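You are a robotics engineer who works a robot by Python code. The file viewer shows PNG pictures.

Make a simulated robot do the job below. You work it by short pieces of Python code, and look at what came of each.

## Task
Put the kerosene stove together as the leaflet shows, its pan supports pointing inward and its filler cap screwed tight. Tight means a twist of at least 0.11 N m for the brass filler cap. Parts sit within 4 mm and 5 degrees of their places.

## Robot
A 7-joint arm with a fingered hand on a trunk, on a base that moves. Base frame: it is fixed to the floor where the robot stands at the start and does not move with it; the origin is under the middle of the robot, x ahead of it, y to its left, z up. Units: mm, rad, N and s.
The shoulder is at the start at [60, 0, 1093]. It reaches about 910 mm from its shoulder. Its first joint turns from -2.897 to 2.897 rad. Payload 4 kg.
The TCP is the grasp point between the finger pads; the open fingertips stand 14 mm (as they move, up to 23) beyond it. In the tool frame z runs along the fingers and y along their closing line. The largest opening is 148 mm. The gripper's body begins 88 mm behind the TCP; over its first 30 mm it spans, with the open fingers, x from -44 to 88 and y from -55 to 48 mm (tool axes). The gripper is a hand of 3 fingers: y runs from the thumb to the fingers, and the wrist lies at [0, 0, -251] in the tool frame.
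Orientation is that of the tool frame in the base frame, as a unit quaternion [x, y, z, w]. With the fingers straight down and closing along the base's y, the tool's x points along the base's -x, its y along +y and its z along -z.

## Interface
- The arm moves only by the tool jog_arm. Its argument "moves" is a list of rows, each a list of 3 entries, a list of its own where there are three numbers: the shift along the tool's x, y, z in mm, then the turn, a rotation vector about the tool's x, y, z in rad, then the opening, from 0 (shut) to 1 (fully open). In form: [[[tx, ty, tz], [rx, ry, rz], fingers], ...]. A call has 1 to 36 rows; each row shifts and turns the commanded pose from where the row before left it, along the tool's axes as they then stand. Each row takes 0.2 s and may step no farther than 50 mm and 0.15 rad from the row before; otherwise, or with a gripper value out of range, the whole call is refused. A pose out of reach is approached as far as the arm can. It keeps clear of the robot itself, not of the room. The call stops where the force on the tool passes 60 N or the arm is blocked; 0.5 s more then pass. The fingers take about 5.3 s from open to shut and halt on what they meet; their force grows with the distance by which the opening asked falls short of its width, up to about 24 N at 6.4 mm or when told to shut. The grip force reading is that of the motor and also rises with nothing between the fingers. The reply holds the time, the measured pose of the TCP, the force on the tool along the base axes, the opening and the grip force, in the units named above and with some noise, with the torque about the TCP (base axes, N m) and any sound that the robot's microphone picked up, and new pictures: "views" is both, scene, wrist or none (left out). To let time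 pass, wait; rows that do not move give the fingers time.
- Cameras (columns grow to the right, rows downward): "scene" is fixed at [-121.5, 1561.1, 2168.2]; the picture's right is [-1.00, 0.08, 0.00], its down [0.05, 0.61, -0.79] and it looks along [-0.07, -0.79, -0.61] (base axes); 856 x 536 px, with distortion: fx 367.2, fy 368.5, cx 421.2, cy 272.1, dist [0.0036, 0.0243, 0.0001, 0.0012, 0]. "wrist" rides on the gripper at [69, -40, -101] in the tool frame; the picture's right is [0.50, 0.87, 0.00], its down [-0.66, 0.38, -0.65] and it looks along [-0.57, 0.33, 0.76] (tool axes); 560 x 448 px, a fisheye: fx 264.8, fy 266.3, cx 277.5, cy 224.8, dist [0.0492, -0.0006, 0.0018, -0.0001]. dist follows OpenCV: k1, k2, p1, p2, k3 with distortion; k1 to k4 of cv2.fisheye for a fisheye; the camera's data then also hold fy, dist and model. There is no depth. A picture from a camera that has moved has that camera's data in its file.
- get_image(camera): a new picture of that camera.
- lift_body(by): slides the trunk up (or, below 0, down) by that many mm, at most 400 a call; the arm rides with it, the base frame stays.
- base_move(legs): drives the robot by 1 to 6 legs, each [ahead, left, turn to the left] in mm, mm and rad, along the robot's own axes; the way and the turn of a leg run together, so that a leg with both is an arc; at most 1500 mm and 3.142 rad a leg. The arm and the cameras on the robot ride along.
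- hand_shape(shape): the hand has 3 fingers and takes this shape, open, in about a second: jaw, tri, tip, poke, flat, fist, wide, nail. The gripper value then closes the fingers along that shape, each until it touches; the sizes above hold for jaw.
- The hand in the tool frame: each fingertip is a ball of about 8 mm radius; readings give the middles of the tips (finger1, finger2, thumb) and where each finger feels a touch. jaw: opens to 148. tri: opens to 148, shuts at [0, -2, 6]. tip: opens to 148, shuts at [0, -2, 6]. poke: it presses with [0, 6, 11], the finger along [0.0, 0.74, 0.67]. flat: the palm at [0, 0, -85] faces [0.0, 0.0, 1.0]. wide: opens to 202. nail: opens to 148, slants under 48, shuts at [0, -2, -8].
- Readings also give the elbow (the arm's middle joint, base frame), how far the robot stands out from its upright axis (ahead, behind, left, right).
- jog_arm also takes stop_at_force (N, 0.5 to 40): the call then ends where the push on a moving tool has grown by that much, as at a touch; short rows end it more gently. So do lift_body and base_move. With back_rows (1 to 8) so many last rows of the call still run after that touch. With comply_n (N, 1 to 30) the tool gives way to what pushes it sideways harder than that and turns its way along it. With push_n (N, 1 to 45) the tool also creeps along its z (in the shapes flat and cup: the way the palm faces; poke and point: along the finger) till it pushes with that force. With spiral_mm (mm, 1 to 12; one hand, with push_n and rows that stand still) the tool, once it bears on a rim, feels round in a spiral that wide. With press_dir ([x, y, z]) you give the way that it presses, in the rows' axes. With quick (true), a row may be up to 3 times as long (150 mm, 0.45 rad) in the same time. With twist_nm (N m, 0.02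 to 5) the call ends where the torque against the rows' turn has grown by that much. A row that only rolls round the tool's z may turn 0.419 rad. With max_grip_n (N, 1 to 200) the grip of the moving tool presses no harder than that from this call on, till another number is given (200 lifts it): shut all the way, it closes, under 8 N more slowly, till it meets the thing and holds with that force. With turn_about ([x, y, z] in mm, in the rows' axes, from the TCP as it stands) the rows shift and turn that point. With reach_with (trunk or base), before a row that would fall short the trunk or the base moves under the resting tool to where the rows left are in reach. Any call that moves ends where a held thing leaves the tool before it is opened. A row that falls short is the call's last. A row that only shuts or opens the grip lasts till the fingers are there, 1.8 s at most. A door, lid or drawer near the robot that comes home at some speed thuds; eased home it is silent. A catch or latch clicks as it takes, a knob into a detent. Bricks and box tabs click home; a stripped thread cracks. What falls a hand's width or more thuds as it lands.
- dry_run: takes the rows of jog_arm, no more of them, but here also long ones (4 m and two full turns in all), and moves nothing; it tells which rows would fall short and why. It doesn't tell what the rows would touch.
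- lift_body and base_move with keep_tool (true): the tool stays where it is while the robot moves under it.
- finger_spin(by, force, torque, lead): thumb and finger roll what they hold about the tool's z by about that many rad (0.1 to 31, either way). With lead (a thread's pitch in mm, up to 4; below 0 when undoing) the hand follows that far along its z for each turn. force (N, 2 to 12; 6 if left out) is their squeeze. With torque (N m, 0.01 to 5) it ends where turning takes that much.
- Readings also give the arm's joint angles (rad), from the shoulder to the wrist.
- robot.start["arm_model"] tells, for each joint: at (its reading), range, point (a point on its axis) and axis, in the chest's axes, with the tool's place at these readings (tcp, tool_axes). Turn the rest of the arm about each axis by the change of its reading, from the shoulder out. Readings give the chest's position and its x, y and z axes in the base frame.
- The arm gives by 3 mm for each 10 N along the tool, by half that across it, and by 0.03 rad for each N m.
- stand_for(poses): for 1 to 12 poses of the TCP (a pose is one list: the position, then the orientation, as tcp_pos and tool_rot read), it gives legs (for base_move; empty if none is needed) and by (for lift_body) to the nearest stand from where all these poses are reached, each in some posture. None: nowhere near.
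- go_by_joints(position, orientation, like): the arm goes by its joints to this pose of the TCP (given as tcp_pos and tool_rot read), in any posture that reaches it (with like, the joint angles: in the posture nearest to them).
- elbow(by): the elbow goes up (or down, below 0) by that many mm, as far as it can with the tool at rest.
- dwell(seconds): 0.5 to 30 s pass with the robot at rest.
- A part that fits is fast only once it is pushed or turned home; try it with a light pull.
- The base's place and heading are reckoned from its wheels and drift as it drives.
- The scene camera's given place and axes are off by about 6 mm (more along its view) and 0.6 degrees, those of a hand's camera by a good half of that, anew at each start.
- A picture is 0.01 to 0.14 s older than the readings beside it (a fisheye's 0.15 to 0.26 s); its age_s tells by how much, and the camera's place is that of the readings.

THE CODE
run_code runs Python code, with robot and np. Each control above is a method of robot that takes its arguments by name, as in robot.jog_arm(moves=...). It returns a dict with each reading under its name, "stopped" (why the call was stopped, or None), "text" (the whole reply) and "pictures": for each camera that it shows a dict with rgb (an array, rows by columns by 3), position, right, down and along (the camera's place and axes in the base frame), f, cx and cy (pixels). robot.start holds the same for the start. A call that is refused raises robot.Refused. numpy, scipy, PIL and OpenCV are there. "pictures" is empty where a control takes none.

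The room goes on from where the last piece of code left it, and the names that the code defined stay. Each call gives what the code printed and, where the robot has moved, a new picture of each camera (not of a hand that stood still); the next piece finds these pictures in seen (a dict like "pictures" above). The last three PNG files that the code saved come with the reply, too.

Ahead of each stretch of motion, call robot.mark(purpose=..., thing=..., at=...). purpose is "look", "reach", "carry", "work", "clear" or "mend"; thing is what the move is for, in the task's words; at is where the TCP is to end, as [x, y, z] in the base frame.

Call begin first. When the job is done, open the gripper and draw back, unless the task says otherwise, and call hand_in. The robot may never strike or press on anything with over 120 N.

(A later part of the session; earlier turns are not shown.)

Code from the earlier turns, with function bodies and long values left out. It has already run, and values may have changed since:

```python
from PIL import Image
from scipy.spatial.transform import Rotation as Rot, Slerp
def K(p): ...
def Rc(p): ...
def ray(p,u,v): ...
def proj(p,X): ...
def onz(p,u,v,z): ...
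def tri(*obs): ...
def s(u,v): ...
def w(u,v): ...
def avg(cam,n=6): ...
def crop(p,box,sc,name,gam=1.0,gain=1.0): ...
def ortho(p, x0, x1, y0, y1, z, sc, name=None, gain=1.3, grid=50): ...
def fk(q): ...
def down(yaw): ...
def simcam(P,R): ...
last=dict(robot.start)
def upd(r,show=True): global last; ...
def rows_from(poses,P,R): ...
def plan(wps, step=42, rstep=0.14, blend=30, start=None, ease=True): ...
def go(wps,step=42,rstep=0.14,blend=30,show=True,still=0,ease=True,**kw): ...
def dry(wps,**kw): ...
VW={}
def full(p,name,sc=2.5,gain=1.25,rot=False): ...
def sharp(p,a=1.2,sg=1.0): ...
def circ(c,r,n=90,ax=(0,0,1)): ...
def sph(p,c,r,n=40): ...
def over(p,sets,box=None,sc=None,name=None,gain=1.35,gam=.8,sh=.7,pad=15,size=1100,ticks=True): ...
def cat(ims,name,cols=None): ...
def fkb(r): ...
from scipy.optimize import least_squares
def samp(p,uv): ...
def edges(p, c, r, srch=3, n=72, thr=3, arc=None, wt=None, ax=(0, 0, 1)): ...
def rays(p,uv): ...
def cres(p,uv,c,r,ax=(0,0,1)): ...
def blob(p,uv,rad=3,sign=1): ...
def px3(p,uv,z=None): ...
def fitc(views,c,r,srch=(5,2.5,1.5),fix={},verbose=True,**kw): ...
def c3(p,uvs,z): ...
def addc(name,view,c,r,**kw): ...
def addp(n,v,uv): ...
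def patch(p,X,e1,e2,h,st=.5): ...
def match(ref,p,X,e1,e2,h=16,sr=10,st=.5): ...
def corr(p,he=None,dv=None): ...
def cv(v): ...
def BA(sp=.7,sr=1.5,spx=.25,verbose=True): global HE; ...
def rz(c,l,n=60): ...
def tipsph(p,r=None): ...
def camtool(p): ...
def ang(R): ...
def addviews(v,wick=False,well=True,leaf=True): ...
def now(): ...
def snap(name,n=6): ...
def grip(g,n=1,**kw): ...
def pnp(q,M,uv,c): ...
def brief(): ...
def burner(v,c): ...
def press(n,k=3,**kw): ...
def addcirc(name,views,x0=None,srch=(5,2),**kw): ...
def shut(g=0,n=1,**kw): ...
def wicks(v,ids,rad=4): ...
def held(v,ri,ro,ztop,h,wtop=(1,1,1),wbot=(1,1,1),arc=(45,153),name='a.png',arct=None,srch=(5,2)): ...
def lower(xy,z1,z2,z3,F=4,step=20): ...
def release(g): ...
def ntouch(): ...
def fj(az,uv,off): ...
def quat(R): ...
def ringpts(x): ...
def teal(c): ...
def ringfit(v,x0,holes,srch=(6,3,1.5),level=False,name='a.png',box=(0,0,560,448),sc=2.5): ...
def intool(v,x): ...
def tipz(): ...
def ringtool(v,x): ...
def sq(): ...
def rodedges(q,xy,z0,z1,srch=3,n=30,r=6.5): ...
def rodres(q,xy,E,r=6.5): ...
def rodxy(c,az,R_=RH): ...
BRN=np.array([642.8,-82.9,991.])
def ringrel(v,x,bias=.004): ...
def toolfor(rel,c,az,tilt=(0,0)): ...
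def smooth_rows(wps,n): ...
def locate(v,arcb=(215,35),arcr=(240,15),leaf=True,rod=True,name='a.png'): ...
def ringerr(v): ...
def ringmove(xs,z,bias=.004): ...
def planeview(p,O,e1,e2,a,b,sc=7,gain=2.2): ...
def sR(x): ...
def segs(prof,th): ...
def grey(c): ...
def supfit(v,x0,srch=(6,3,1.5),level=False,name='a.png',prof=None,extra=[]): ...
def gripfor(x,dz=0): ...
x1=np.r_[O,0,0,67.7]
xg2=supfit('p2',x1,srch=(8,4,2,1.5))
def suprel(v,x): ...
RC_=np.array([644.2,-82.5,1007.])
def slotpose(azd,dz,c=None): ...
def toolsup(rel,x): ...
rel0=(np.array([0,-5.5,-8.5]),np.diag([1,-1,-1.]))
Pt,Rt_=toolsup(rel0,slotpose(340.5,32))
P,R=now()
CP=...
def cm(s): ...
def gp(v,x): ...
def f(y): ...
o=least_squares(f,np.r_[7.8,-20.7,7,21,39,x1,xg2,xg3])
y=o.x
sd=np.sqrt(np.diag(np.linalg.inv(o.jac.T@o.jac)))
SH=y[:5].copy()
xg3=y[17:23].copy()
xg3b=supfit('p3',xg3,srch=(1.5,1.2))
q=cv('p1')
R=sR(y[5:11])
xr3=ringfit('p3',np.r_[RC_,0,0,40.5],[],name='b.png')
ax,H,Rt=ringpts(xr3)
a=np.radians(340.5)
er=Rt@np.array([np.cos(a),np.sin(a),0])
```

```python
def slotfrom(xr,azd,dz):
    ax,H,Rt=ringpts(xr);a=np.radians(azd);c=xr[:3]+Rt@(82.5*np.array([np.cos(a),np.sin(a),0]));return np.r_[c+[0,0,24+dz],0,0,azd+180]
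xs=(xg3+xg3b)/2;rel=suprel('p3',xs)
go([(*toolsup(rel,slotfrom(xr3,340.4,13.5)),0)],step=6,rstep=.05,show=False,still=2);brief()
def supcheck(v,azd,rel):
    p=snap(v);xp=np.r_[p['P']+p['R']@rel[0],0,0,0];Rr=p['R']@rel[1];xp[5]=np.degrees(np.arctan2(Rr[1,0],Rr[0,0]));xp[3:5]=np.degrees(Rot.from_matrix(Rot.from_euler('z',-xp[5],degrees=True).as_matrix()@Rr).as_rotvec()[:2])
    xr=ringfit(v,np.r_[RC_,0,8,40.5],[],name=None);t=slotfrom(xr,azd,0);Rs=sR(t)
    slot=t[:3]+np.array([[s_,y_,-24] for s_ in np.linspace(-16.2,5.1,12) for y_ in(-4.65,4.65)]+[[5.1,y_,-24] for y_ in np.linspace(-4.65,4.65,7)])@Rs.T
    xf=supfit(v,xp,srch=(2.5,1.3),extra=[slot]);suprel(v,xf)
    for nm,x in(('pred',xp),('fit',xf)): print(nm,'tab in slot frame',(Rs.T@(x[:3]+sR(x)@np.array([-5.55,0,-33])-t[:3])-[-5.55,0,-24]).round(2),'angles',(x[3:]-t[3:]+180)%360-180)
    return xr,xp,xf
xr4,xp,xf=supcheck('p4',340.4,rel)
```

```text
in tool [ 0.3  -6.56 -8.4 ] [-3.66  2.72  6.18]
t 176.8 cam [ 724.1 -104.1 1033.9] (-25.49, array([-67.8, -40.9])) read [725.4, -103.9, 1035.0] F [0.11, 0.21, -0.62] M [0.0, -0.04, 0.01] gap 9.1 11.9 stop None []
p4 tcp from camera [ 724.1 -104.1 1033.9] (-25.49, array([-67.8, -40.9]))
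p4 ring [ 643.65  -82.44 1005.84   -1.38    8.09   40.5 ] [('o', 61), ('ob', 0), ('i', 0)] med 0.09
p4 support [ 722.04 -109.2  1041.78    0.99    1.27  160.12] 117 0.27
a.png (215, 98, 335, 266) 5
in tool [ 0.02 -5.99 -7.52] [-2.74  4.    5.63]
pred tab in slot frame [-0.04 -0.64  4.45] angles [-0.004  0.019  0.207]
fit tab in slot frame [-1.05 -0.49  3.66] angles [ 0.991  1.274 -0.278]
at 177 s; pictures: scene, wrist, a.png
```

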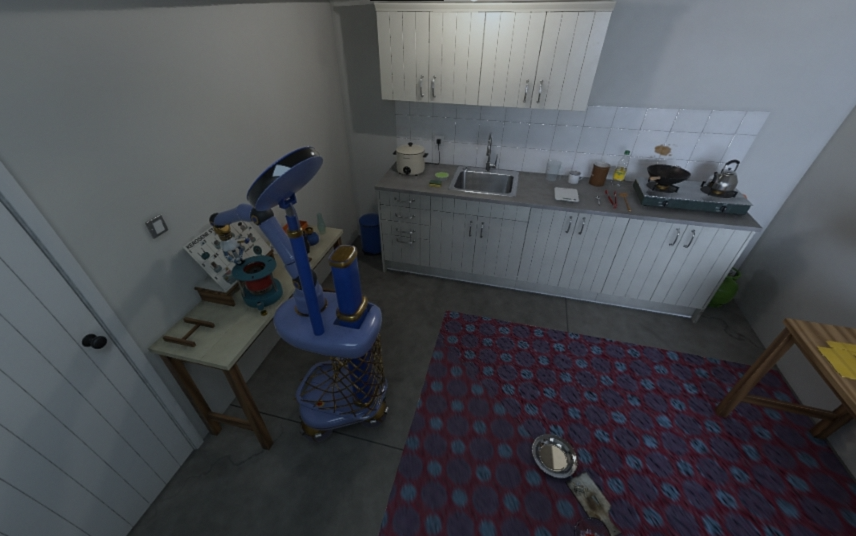

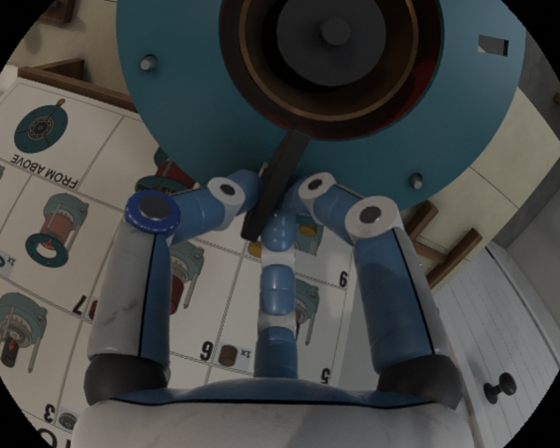

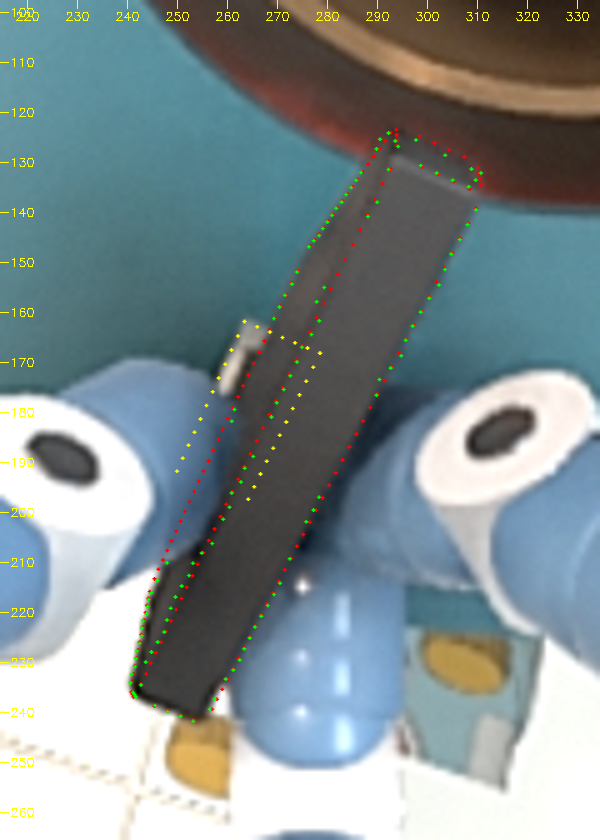

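```python
def insert(azd,d,h,F=2.5):
    P,R=now();c=Rot.from_euler('z',azd+180,degrees=True).apply([d[0],d[1],0])
    go([(P+c+[0,0,-2.5],None,0),(P+c+[0,0,-h],None,0)],step=2.5,blend=0,ease=False,show=False,stop_at_force=F,still=1);brief()
insert(340.4,(.3,.5),15.5)
xr4,xp,xf=supcheck('p5',340.4,rel)
```

```text
t 178.7 cam [ 723.7 -106.1 1023.2] (-25.44, array([-67.6, -42.9])) read [723.4, -104.6, 1024.3] F [-1.0, -0.2, -0.3] M [0.04, 0.01, -0.03] gap 8.7 12.3 stop stopped in row 7: the force on the tool changed by as much as was asked; the commanded pose now lies on the row's line, as far along as the tool got []
p5 tcp from camera [ 723.7 -106.1 1023.2] (-25.44, array([-67.6, -42.9]))
p5 ring [ 643.59  -84.96 1005.97   11.19    1.06   40.5 ] [('o', 61), ('ob', 0), ('i', 0)] med 0.08
p5 support [ 721.32 -111.13 1031.52    1.81    1.55  160.15] 119 0.33
a.png (215, 97, 336, 267) 5
in tool [ 0.36 -6.1  -7.9 ] [-2.04  4.26  5.58]
pred tab in slot frame [ 0.42 -0.97 -6.53] angles [0.095 0.067 0.262]
fit tab in slot frame [-0.39 -0.36 -6.89] angles [ 1.809  1.547 -0.254]
at 179 s; pictures: scene, wrist, a.png
```

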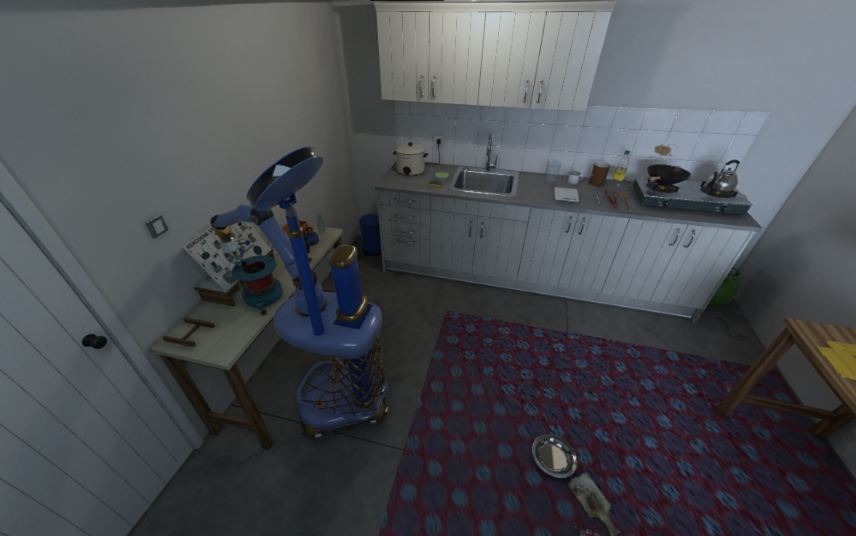

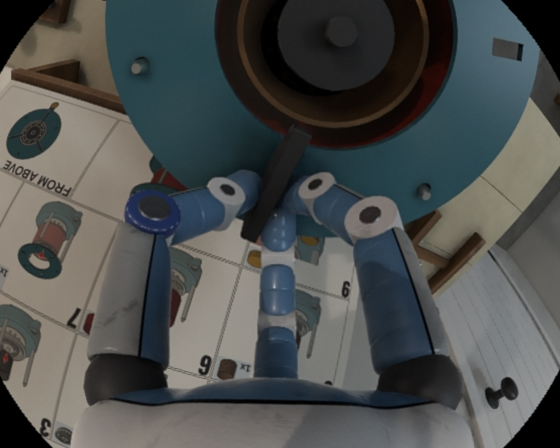

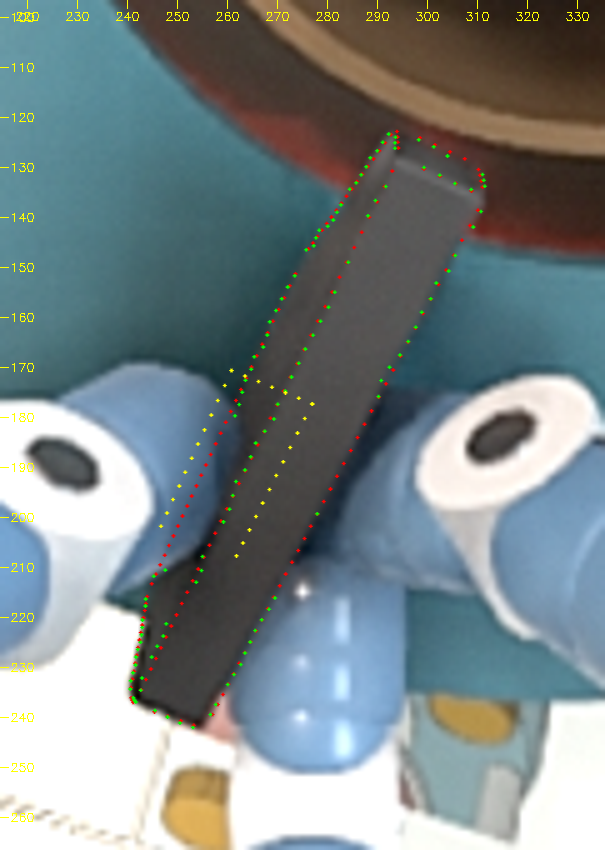

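```python
robot.mark(purpose='clear',thing='pan support',at=[724,-106,1075])
release(.16)
P,R=now();go([(P+[0,0,48],down(-30),.19)],step=20,show=False,still=1);brief();snap('p6')
xr6=ringfit('p6',np.r_[RC_,0,8,40.5],[],name=None);t=slotfrom(xr6,340.4,0);xf=supfit('p6',t,srch=(4,2,1.3),name='b.png');print(xf-t)
if abs(xf[2]-t[2])<4 and np.linalg.norm(xf[:2]-t[:2])<3:
    S2_=np.r_[512.6,-407,845.3,0,0,67.7]
    def gripfor(x,dz=0):
        R=down(x[5]-180);return x[:3]+[0,0,-8.5+dz]+5.0*R[:,1],R
    Pg,Rg=gripfor(S2_);robot.mark(purpose='reach',thing='pan support',at=Pg.tolist())
    go([([600,-260,1075],down(-75),.19),(Pg+[0,10,140],down(-108),.19),(Pg+[0,0,38],Rg,.19)],step=34,blend=60,show=False,still=2);brief()
    snap('q1');x1=supfit('q1',S2_,level=True)
```

```text
t 180.1 cam [ 723.7 -106.1 1022.9] (-25.45, array([-67.4, -43.1])) read [723.5, -104.6, 1024.0] F [-0.11, 0.24, 0.17] M [-0.02, 0.0, -0.02] gap 22.7 0.0 stop None []
t 181.7 cam [ 723.8 -104.8 1072.2] (-30.12, array([ 3.1, -1.7])) read [723.9, -105.3, 1072.5] F [0.1, 0.6, 0.3] M [-0.01, -0.01, 0.02] gap 26.8 0.2 stop None []
p6 tcp from camera [ 723.8 -104.8 1072.2] (-30.12, array([ 3.1, -1.7]))
p6 ring [ 644.58  -83.31 1007.4    10.36    6.36   40.5 ] [('o', 73), ('ob', 0), ('i', 0)] med 0.09
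p6 support [ 722.93 -110.29 1032.12    1.82    0.64  520.34] 138 0.27
b.png (225, 72, 321, 216) 6
[ 0.631  0.688  1.497  1.821  0.644 -0.062]
t 185.5 cam [ 517.6 -407.9  873. ] (-112.38, array([-4.7,  6.7])) read [518.4, -407.6, 872.5] F [-0.42, -0.43, -0.66] M [-0.04, -0.02, 0.03] gap 26.8 0.0 stop None []
q1 tcp from camera [ 517.6 -407.9  873. ] (-112.38, array([-4.7,  6.7]))
q1 support [ 514.45 -409.19  847.12    0.04    0.02   67.52] 137 0.24
a.png (221, 88, 338, 230) 7
at 186 s; pictures: scene, wrist, b.png, a.png
```

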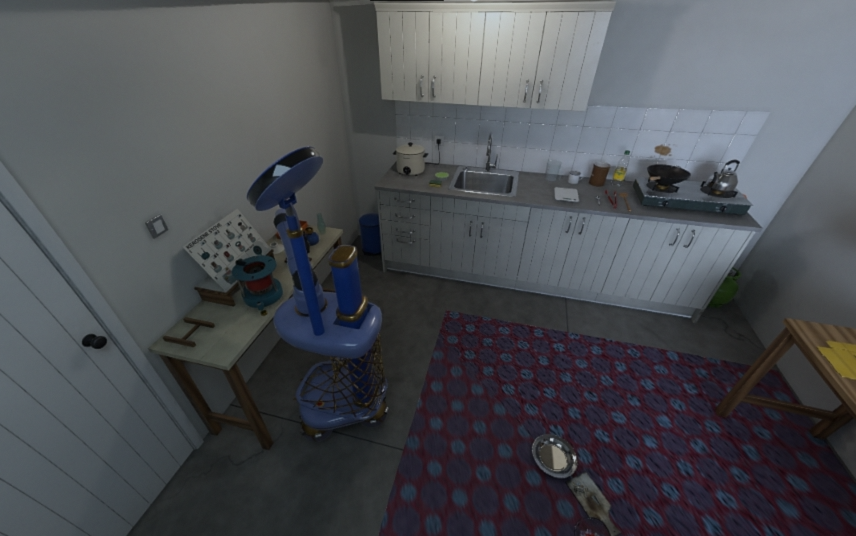

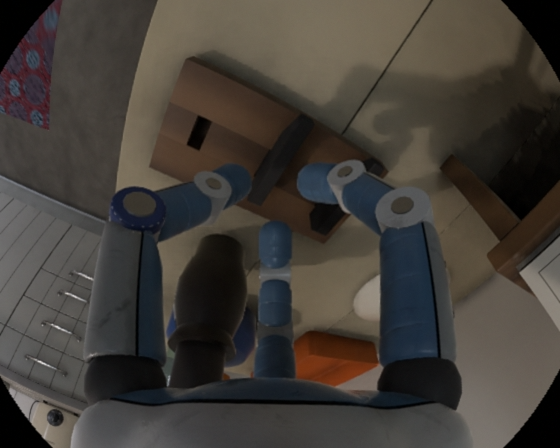

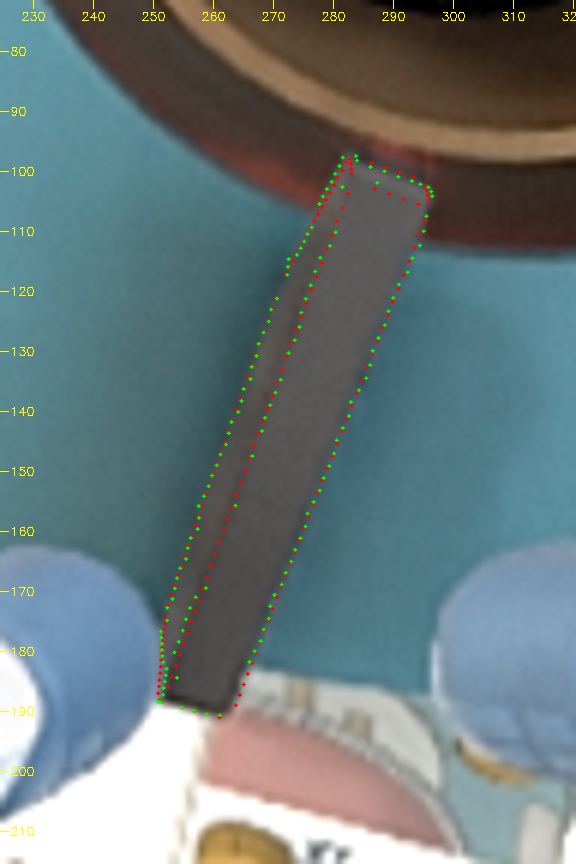

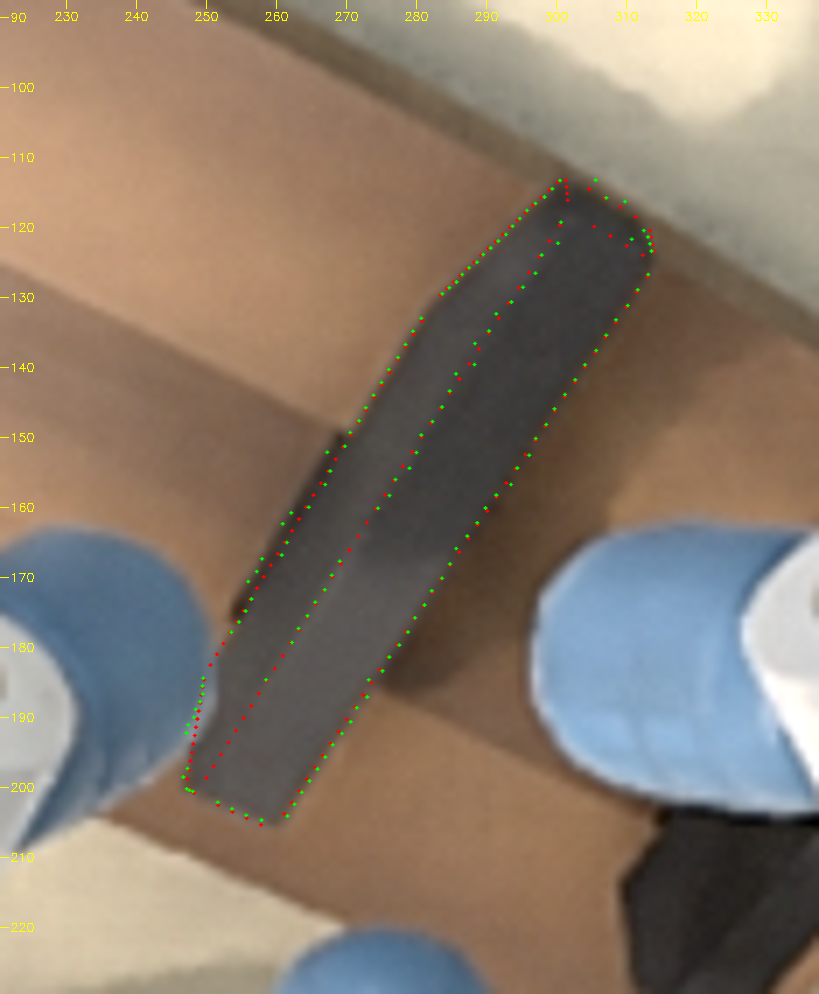

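```python
def onray(v,x,z):
    c=cv(v)['position'];y=x.copy();y[:3]=c+(x[:3]-c)*(z-c[2])/(x[2]-c[2]);return y
def fetch(tag,x1,azd,mid):
    Pg,Rg=gripfor(x1)
    go([(Pg,Rg,.15)],step=11,show=False);brief()
    shut(0,1,max_grip_n=11);snap(tag+'2');xg=supfit(tag+'2',x1,srch=(6,3,1.5),name=None);rel_=suprel(tag+'2',xg)
    if last['finger_gap']<4: return
    Pt,Rt_=toolsup(rel0,slotpose(azd,32))
    robot.mark(purpose='carry',thing='pan support',at=(Pt-[0,0,32]).tolist())
    P,R=now();r1_,_=plan([(P+[0,0,16],None,0)],step=6,ease=False)
    r2_,_=plan([(np.r_[P[:2]+[10,25],1078],down(mid),0),(Pt+[0,0,24],Rt_,0),(Pt,Rt_,0)],step=34,blend=50,start=(P+[0,0,16],R))
    rows=r1_+r2_;rows+=[[[0,0,0],[0,0,0],0]]*min(2,36-len(rows));print(len(rows),robot.dry_run(moves=rows)['text'][:40])
    upd(robot.jog_arm(moves=rows),False);brief();print(last['fingertips'],last.get('touch'),last['joint angles'])
    p=snap(tag+'3',14);xg=supfit(tag+'3',np.r_[p['P']+p['R']@rel0[0],0,0,azd+182],srch=(8,4,2,1.3));suprel(tag+'3',xg)
    cat([over(cv(tag+'3'),[],b,12,gain=2.4,gam=1.0,sh=1.0) for b in[(274,110,326,160),(250,140,295,190),(225,205,268,255)]],'b.png',3)
    return xg
xq3=fetch('q',onray('q1',x1,845.3),100.4,-150)
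```

```text
t 187.2 cam [ 518.8 -413.2  838.3] (-112.29, array([ 3.4, -2.2])) read [519.9, -412.1, 838.0] F [-0.6, 0.9, 0.6] M [-0.01, 0.0, -0.01] gap 22.8 0.1 stop None []
t 188.9 cam [ 518.5 -411.8  836.8] (-112.37, array([ 2.8, -0.7])) read [519.6, -412.4, 837.0] F [-0.02, 0.07, 0.08] M [0.0, -0.01, -0.03] gap 9.5 10.8 stop None []
[[7.0, 4.3, 4.0], [-5.4, 4.1, 5.4], [0.2, -14.3, 6.2]] [None, [-2.0, 1.0, 5.4], [0.4, -8.9, 5.3]]
q2 tcp from camera [ 518.5 -411.8  836.8] (-112.37, array([ 2.8, -0.7]))
q2 support [ 514.56 -407.77  845.28    0.69    2.12   67.06] 124 0.37
in tool [ 2.25 -5.2  -8.46] [ 0.87  2.14 -0.57]
28 every row is in reach
fingertips at the 
t 194.6 cam [ 625.    -3.  1053.6] (100.3, array([ 3. , -2.3])) read [626.6, -3.3, 1054.0] F [0.29, -0.44, -1.08] M [-0.01, 0.01, -0.01] gap 9.5 10.7 stop None []
[[7.0, 4.3, 4.0], [-5.4, 4.1, 5.4], [0.2, -14.3, 6.2]] [None, [-2.2, 2.0, 4.8], [0.6, -9.8, 4.6]] [-0.288, 0.028, -0.45, 2.051, 0.014, 1.063, 2.461]
q3 tcp from camera [ 625.    -3.  1053.6] (100.3, array([ 3. , -2.3]))
q3 support [ 631.23   -4.16 1062.56   -2.25    5.79  279.54] 88 0.14
a.png (212, 98, 348, 265) 5
in tool [ 2.28 -5.92 -8.98] [-2.36  5.96 -0.77]
at 195 s; pictures: scene, wrist, a.png, b.png
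```

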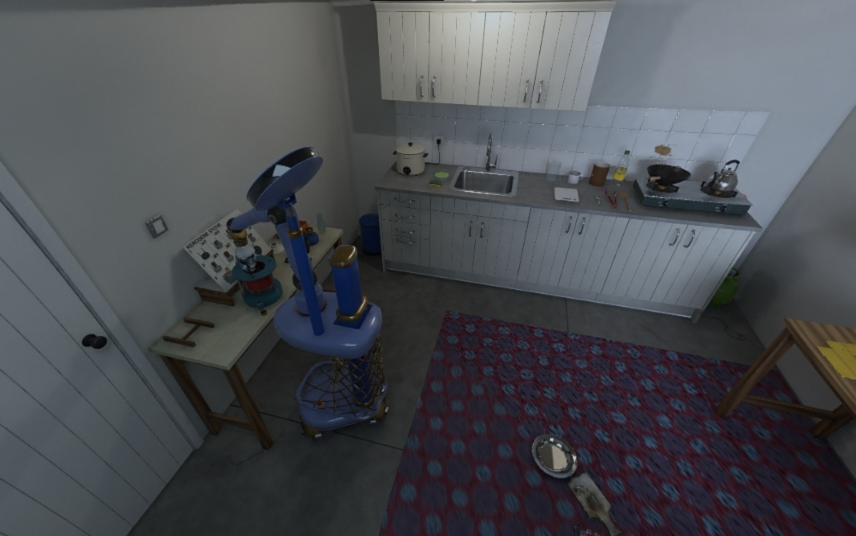

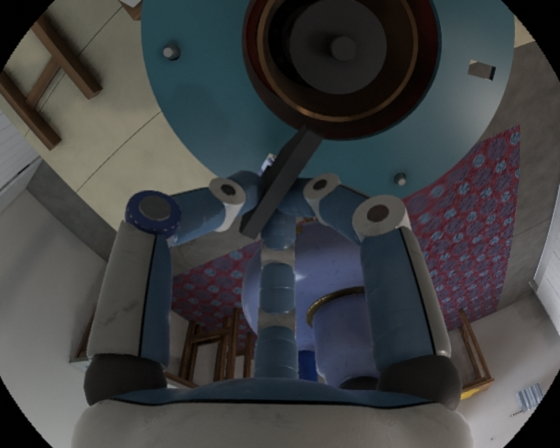

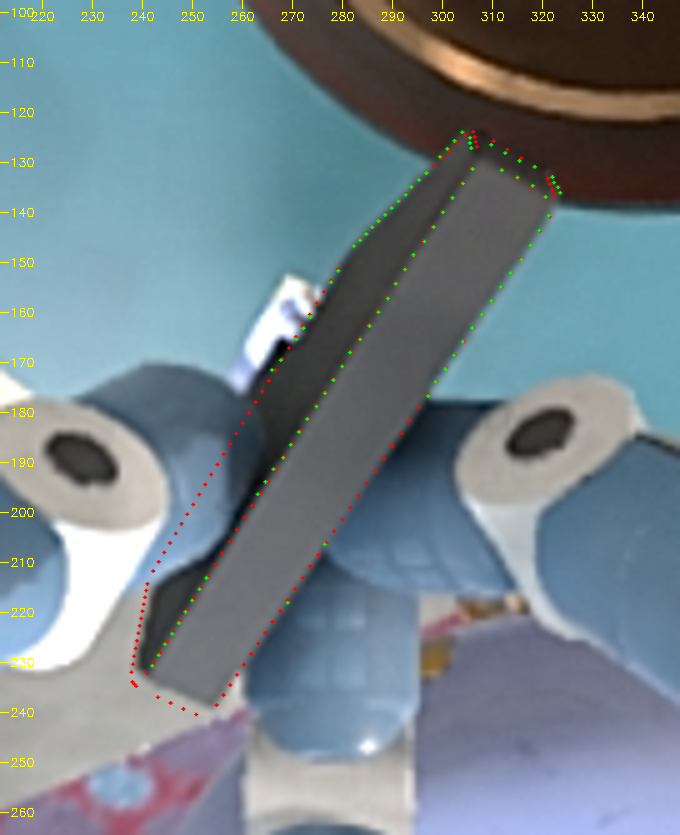

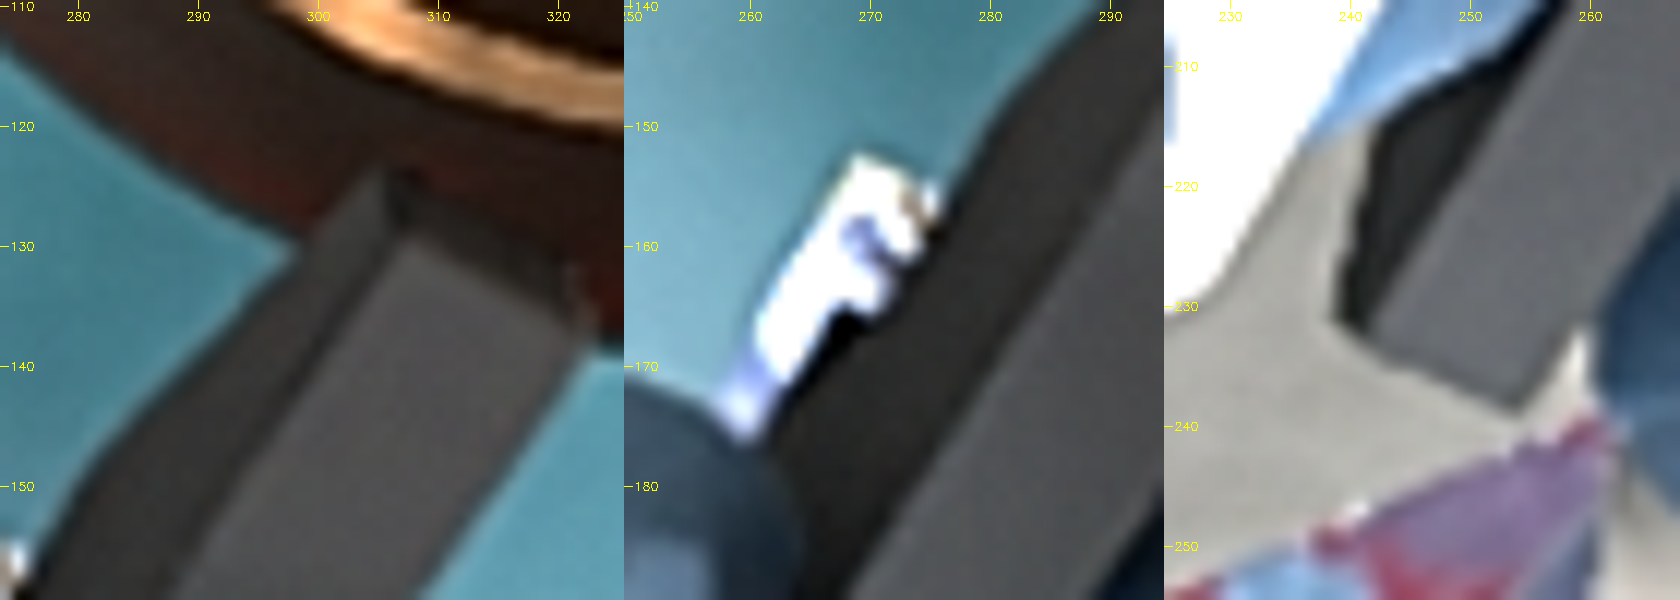

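```python
def cornerfit(v,C,x0,zprior=-8.4):
    M=cm(SH);M['tab']=(4.3,3.7,-33)
    def f(x):
        p=VW[v];return np.concatenate([(proj(cv(v),x[:3]+sR(x)@np.array(M[k]))[0]-uv)/(1. if k in('b','ht') else .4) for k,uv in C.items()]+[[((p['R'].T@(x[:3]-p['P']))[2]-zprior)/.8]])
    o=least_squares(f,x0);print(o.x.round(2),np.sqrt(np.diag(np.linalg.inv(o.jac.T@o.jac))).round(2),o.fun.round(1));return o.x
xs=cornerfit('q3',dict(ntt=(307,129.7),ntf=(323,138),nlt=(305.3,123),hf=(254.3,239),ht=(240.5,232.6),b=(281.5,147.3),tab=(267.6,164.9)),xq3);rel=suprel('q3',xs)
xr3=ringfit('q3',np.r_[RC_,0,8,40.5],[],name=None)
go([(*toolsup(rel,slotfrom(xr3,100.4,14)),0)],step=6,rstep=.05,show=False,still=2);brief()
xr4,xp,xf=supcheck('q4',100.4,rel)
over(cv('q4'),[],(250,145,290,185),16,'b.png',gain=2,gam=1.0,sh=1);
```

```text
[ 630.72   -3.96 1061.18   -2.13    3.17  280.47] [0.2  0.15 0.44 0.43 0.43 0.23] [-0.6 -1.4 -0.7  1.8  1.2 -0.5  0.3  0.3  0.3  0.5  1.  -1.4 -0.7  0.2
  1. ]
in tool [ 1.98 -5.44 -7.6 ] [-2.28  3.33  0.17]
q3 ring [ 640.89  -80.06 1006.6   -15.98   -9.37   40.5 ] [('o', 42), ('ob', 0), ('i', 0)] med 0.07
t 196.3 cam [ 619.4    1.8 1035. ] (100.33, array([ 49.2, -48. ])) read [621.8, 1.6, 1035.2] F [0.1, 0.06, -0.58] M [-0.01, 0.0, 0.01] gap 9.4 10.9 stop None []
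q4 tcp from camera [ 619.4    1.8 1035. ] (100.33, array([ 49.2, -48. ]))
q4 ring [ 642.32  -80.04 1004.96   -6.27   18.44   40.5 ] [('o', 42), ('ob', 0), ('i', 0)] med 0.06
q4 support [ 625.03    1.14 1043.94   -0.1    -0.03  -80.08] 83 0.12
a.png (213, 99, 348, 263) 6
in tool [ 2.1  -5.75 -8.58] [-2.39  3.17 -0.33]
pred tab in slot frame [-0.62 -2.63  5.22] angles [-0.005  0.117  0.033]
fit tab in slot frame [-0.46 -2.36  6.21] angles [-0.102 -0.033 -0.475]
b.png (250, 145, 290, 185) 16
at 196 s; pictures: scene, wrist, a.png, b.png
```

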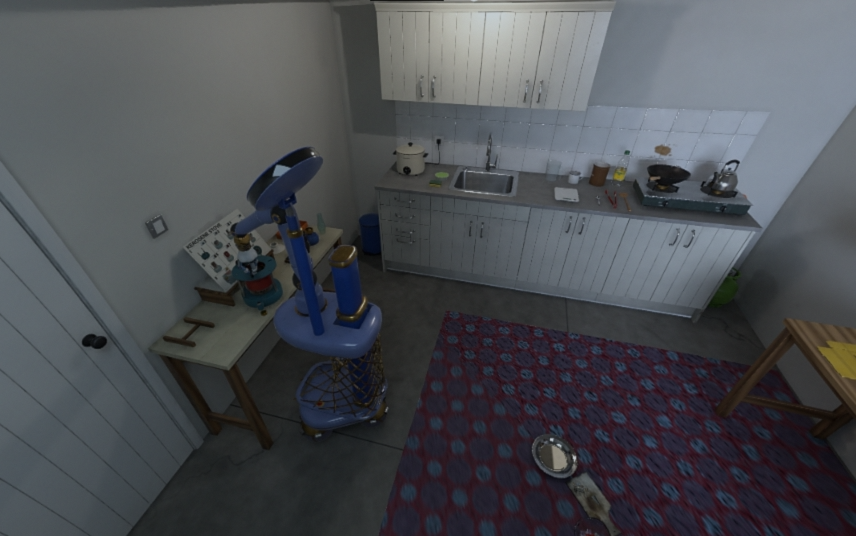

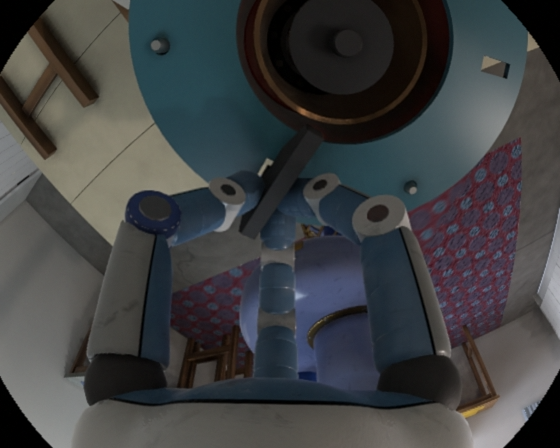

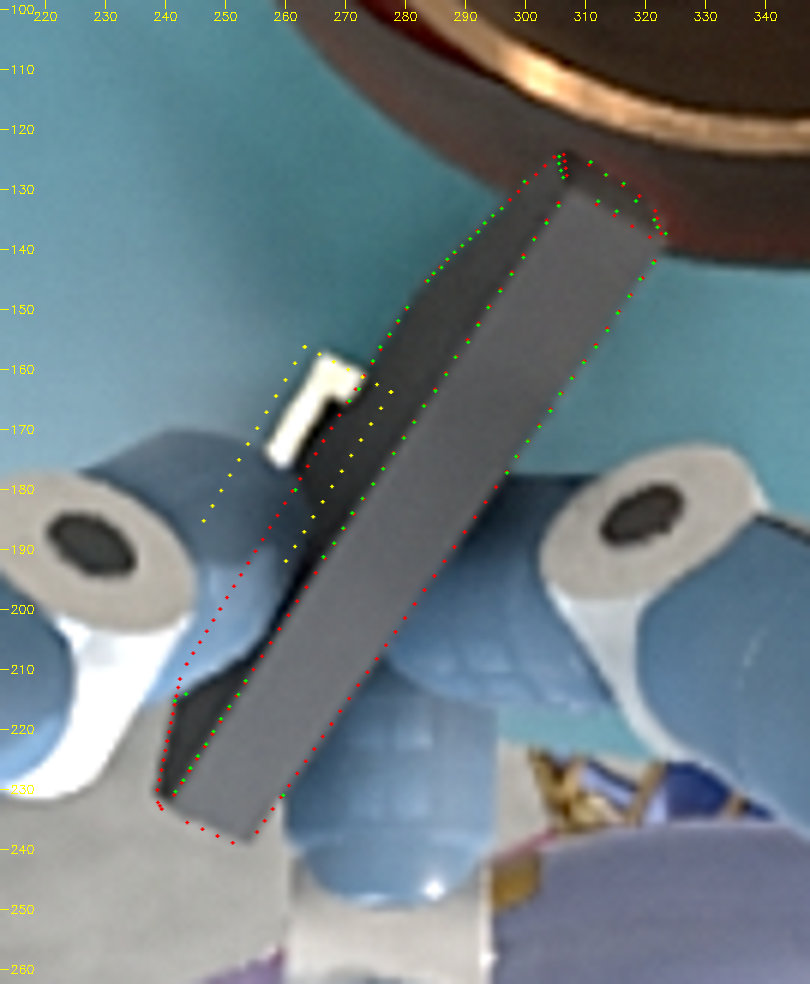

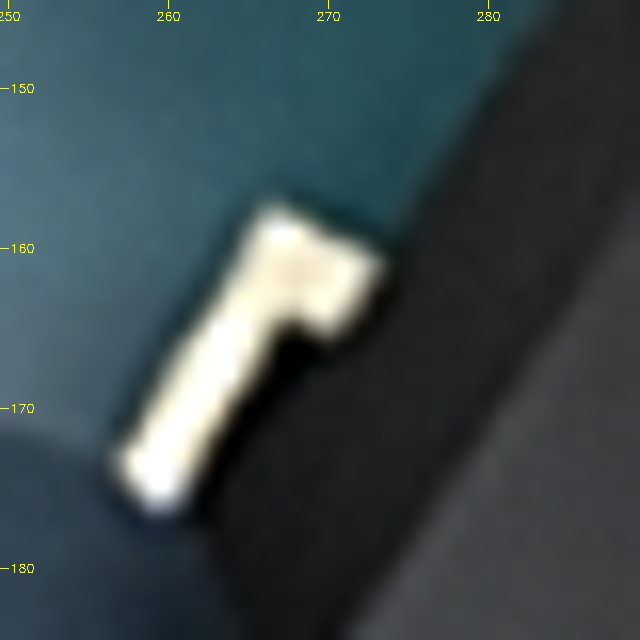

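```python
def tabvsslot(v,uvslot,xp,azd):
    q=cv(v);xb1,_=fitc([q],BRN,45.5,srch=(7,3,1.5),wt=(1,0,-.3),fix={3:45.5});zr=xb1[2]+16
    c=px3(q,np.array([uvslot]),zr)[0];Rs=Rot.from_euler('z',azd+180,degrees=True).as_matrix()
    d=Rs.T@(xp[:3]+sR(xp)@np.array([4.3,3.7,-33])-c)+[.8,.95,0];print('tab off centre',d.round(2));return d
d=tabvsslot('q4',(266,156.5),xp,100.4)
insert(100.4,-d[:2],d[2]+11.5)
xr4,xp,xf=supcheck('q5',100.4,rel);fitc([cv('q5')],BRN,45.5,srch=(7,3,1.5),wt=(1,0,-.3),fix={3:45.5});
```

```text
[641.08 -80.4  989.82  45.5 ] n [48] med 0.08
tab off centre [-1.67 -1.42  4.11]
t 198.4 cam [ 620.9    1.  1024.2] (100.32, array([ 49.5, -50.4])) read [623.2, 0.9, 1024.4] F [1.2, 0.7, -1.0] M [-0.01, 0.0, 0.02] gap 9.5 11.4 stop stopped in row 8: the force on the tool changed by as much as was asked; the commanded pose now lies on the row's line, as far along as the tool got []
q5 tcp from camera [ 620.9    1.  1024.2] (100.32, array([ 49.5, -50.4]))
q5 ring [ 642.33  -81.6  1006.71    9.47   15.9    40.5 ] [('o', 40), ('ob', 0), ('i', 0)] med 0.1
q5 support [ 626.73    0.11 1033.99    0.01    2.51  -80.77] 76 0.19
a.png (212, 98, 348, 265) 5
in tool [ 2.5  -5.95 -9.45] [-2.27  5.83 -1.07]
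pred tab in slot frame [-1.09 -1.04 -8.62] angles [-0.012 -0.024  0.019]
fit tab in slot frame [-2.12 -0.45 -6.45] angles [ 0.01   2.506 -1.171]
[641.18 -80.8  991.38  45.5 ] n [48] med 0.1
at 198 s; pictures: scene, wrist, a.png
```

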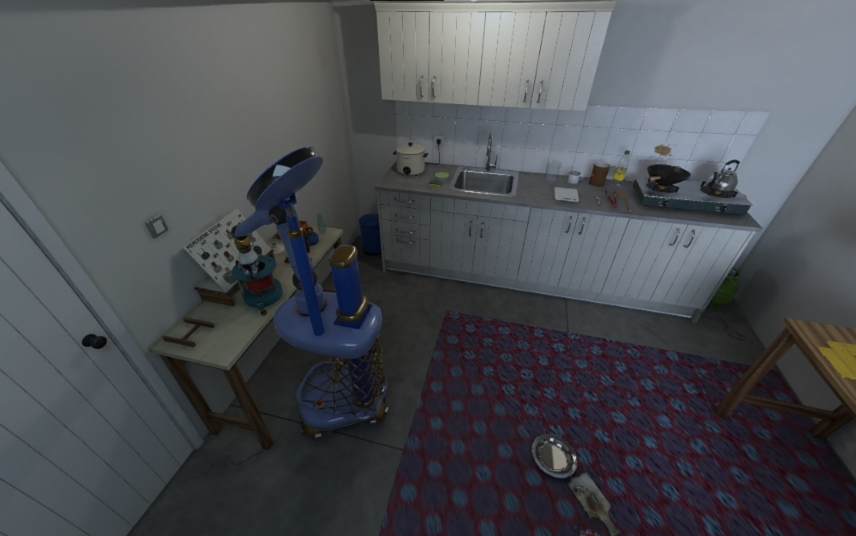

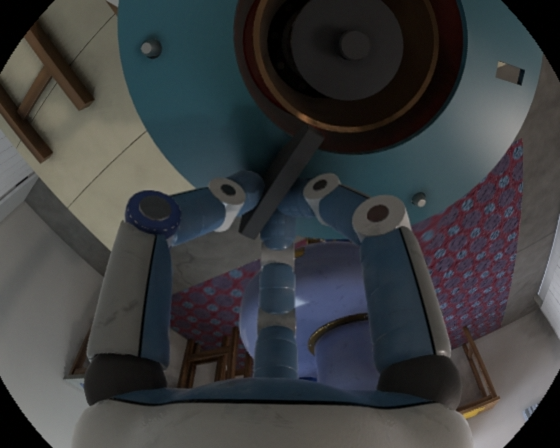

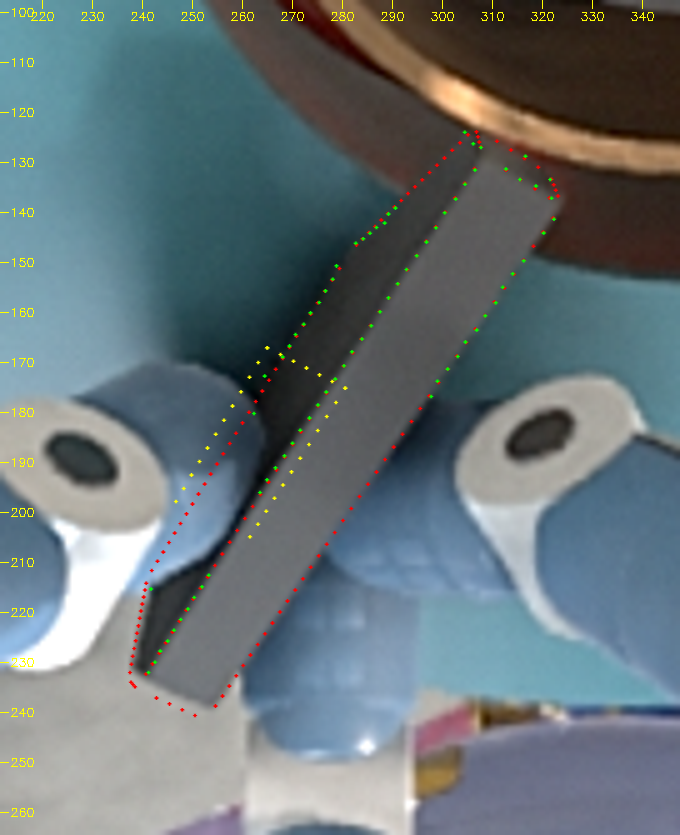

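```python
robot.mark(purpose='clear',thing='pan support',at=[621,1,1075])
release(.16)
S3_=np.r_[558.8,-428,845.3,0,0,67.6];Pg,Rg=gripfor(S3_);robot.mark(purpose='reach',thing='pan support',at=Pg.tolist())
P,R=now()
wp=[(P+[0,0,55],down(-259),.19),([590,-220,1080],down(-175),.19),(Pg+[0,10,140],down(-118),.19),(Pg+[0,0,38],Rg,.19)]
go(wp,step=34,blend=25,show=False,still=2);brief();print(last['joint angles'])
snap('s1');x1=supfit('s1',S3_,level=True)
```

```text
t 199.8 cam [ 621.     1.1 1024. ] (100.32, array([ 49.5, -50.8])) read [623.2, 1.0, 1024.2] F [-0.14, -0.28, 0.2] M [-0.01, 0.0, 0.01] gap 23.9 0.0 stop None []
t 205.3 cam [ 563.9 -431.   872.4] (-112.12, array([-4.8,  5. ])) read [565.5, -430.3, 872.6] F [0.18, -0.31, -0.29] M [0.0, -0.01, -0.06] gap 28.2 0.0 stop None []
[0.771, 1.157, -0.201, 0.761, 0.192, 1.243, -0.862]
s1 tcp from camera [ 564.  -430.9  872.4] (-112.12, array([-4.8,  5. ]))
s1 support [ 560.48 -426.44  847.58   -0.05    0.03   67.39] 139 0.32
a.png (221, 78, 341, 223) 6
at 205 s; pictures: scene, wrist, a.png
```

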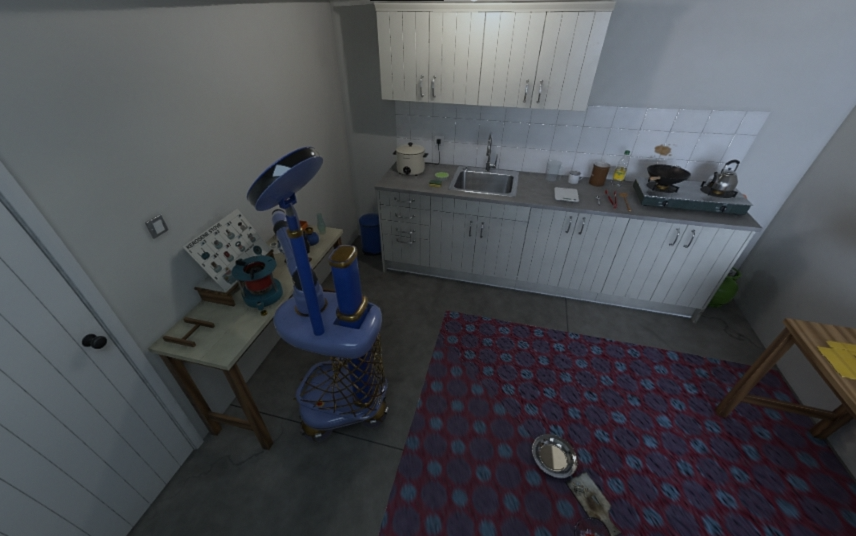

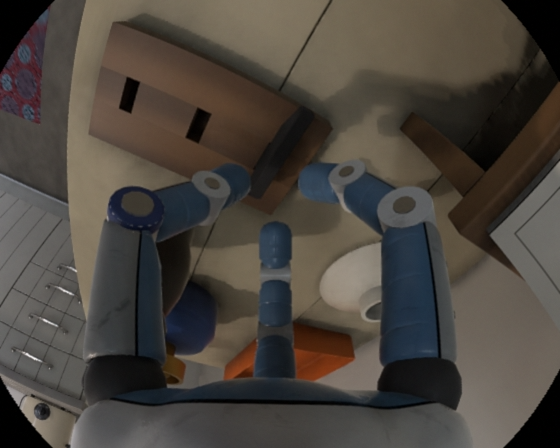

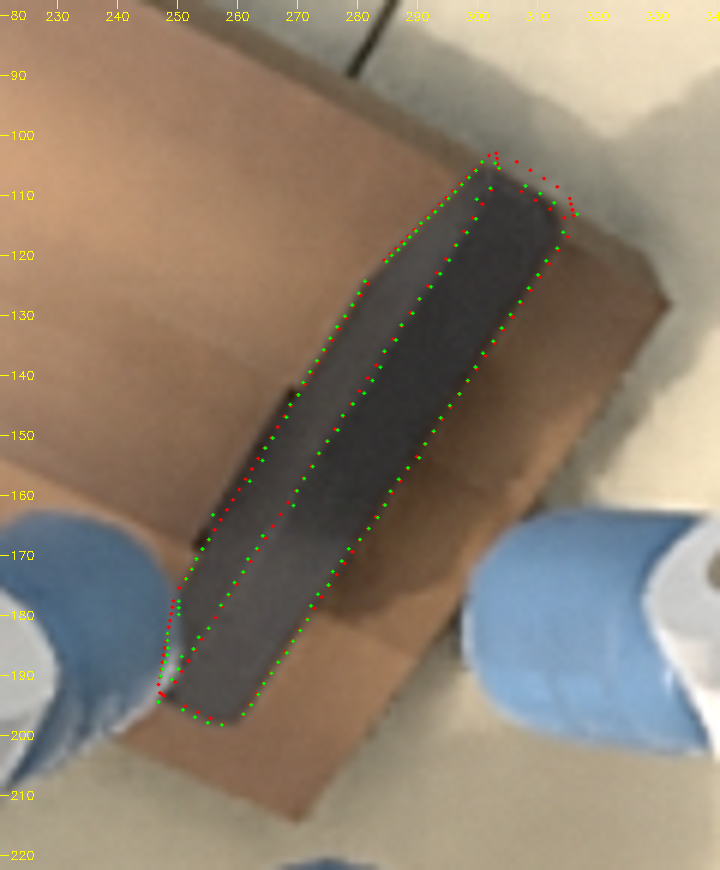

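```python
x1=onray('s1',x1,845.3);dry([(*gripfor(x1),.15)],step=11)
xs3=fetch('s',x1,220.4,-122)
```

```text
6 every row is in reach
fingertips at the last pose, as now bent (base frame): [[584.0, -416.0, 832.0], [569.0, -451.0, 832.0], [546.0, -420.0, 832.0]]
t 206.9 cam [ 566.2 -429.6  837.5] (-112.62, array([ 4.4, -2.4])) read [566.8, -430.8, 838.2] F [-1.1, -0.3, -0.5] M [-0.01, 0.0, -0.01] gap 21.2 0.0 stop None []
t 208.4 cam [ 565.9 -429.5  837.2] (-112.63, array([ 4.2, -2.2])) read [566.5, -430.7, 837.9] F [0.07, -0.04, 0.05] M [0.0, -0.04, 0.01] gap 7.4 10.5 stop None []
[[6.5, 4.6, 5.2], [-4.7, 4.0, 5.3], [-0.3, -15.5, 5.7]] [None, None, [-0.2, -9.7, 6.0]]
s2 tcp from camera [ 565.9 -429.5  837.2] (-112.63, array([ 4.2, -2.2]))
s2 support [ 559.56 -426.62  846.56   -0.83    0.45   66.98] 121 0.29
in tool [ 0.21 -6.88 -9.4 ] [-0.55  0.43 -0.39]
22 every row is in reach
fingertips at the 
t 212.9 cam [ 585.  -139.9 1055.6] (-139.47, array([-0.2,  4.1])) read [586.5, -138.9, 1056.4] F [0.31, -0.02, -1.36] M [-0.01, -0.01, 0.0] gap 7.1 10.6 stop None []
[[6.5, 4.6, 5.2], [-4.7, 4.0, 5.3], [-0.3, -15.5, 5.7]] [None, None, [0.6, -10.1, 5.6]] [0.232, 0.187, -0.312, 1.859, 0.065, 1.11, -0.038]
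s3 tcp from camera [ 585.  -139.9 1055.6] (-139.47, array([-0.2,  4.1]))
s3 support [ 580.61 -134.96 1063.27   -1.38    1.41  400.39] 127 0.23
a.png (210, 101, 342, 264) 6
in tool [-0.12 -6.62 -7.67] [-1.57  1.56 -0.14]
at 213 s; pictures: scene, wrist, a.png, b.png
```

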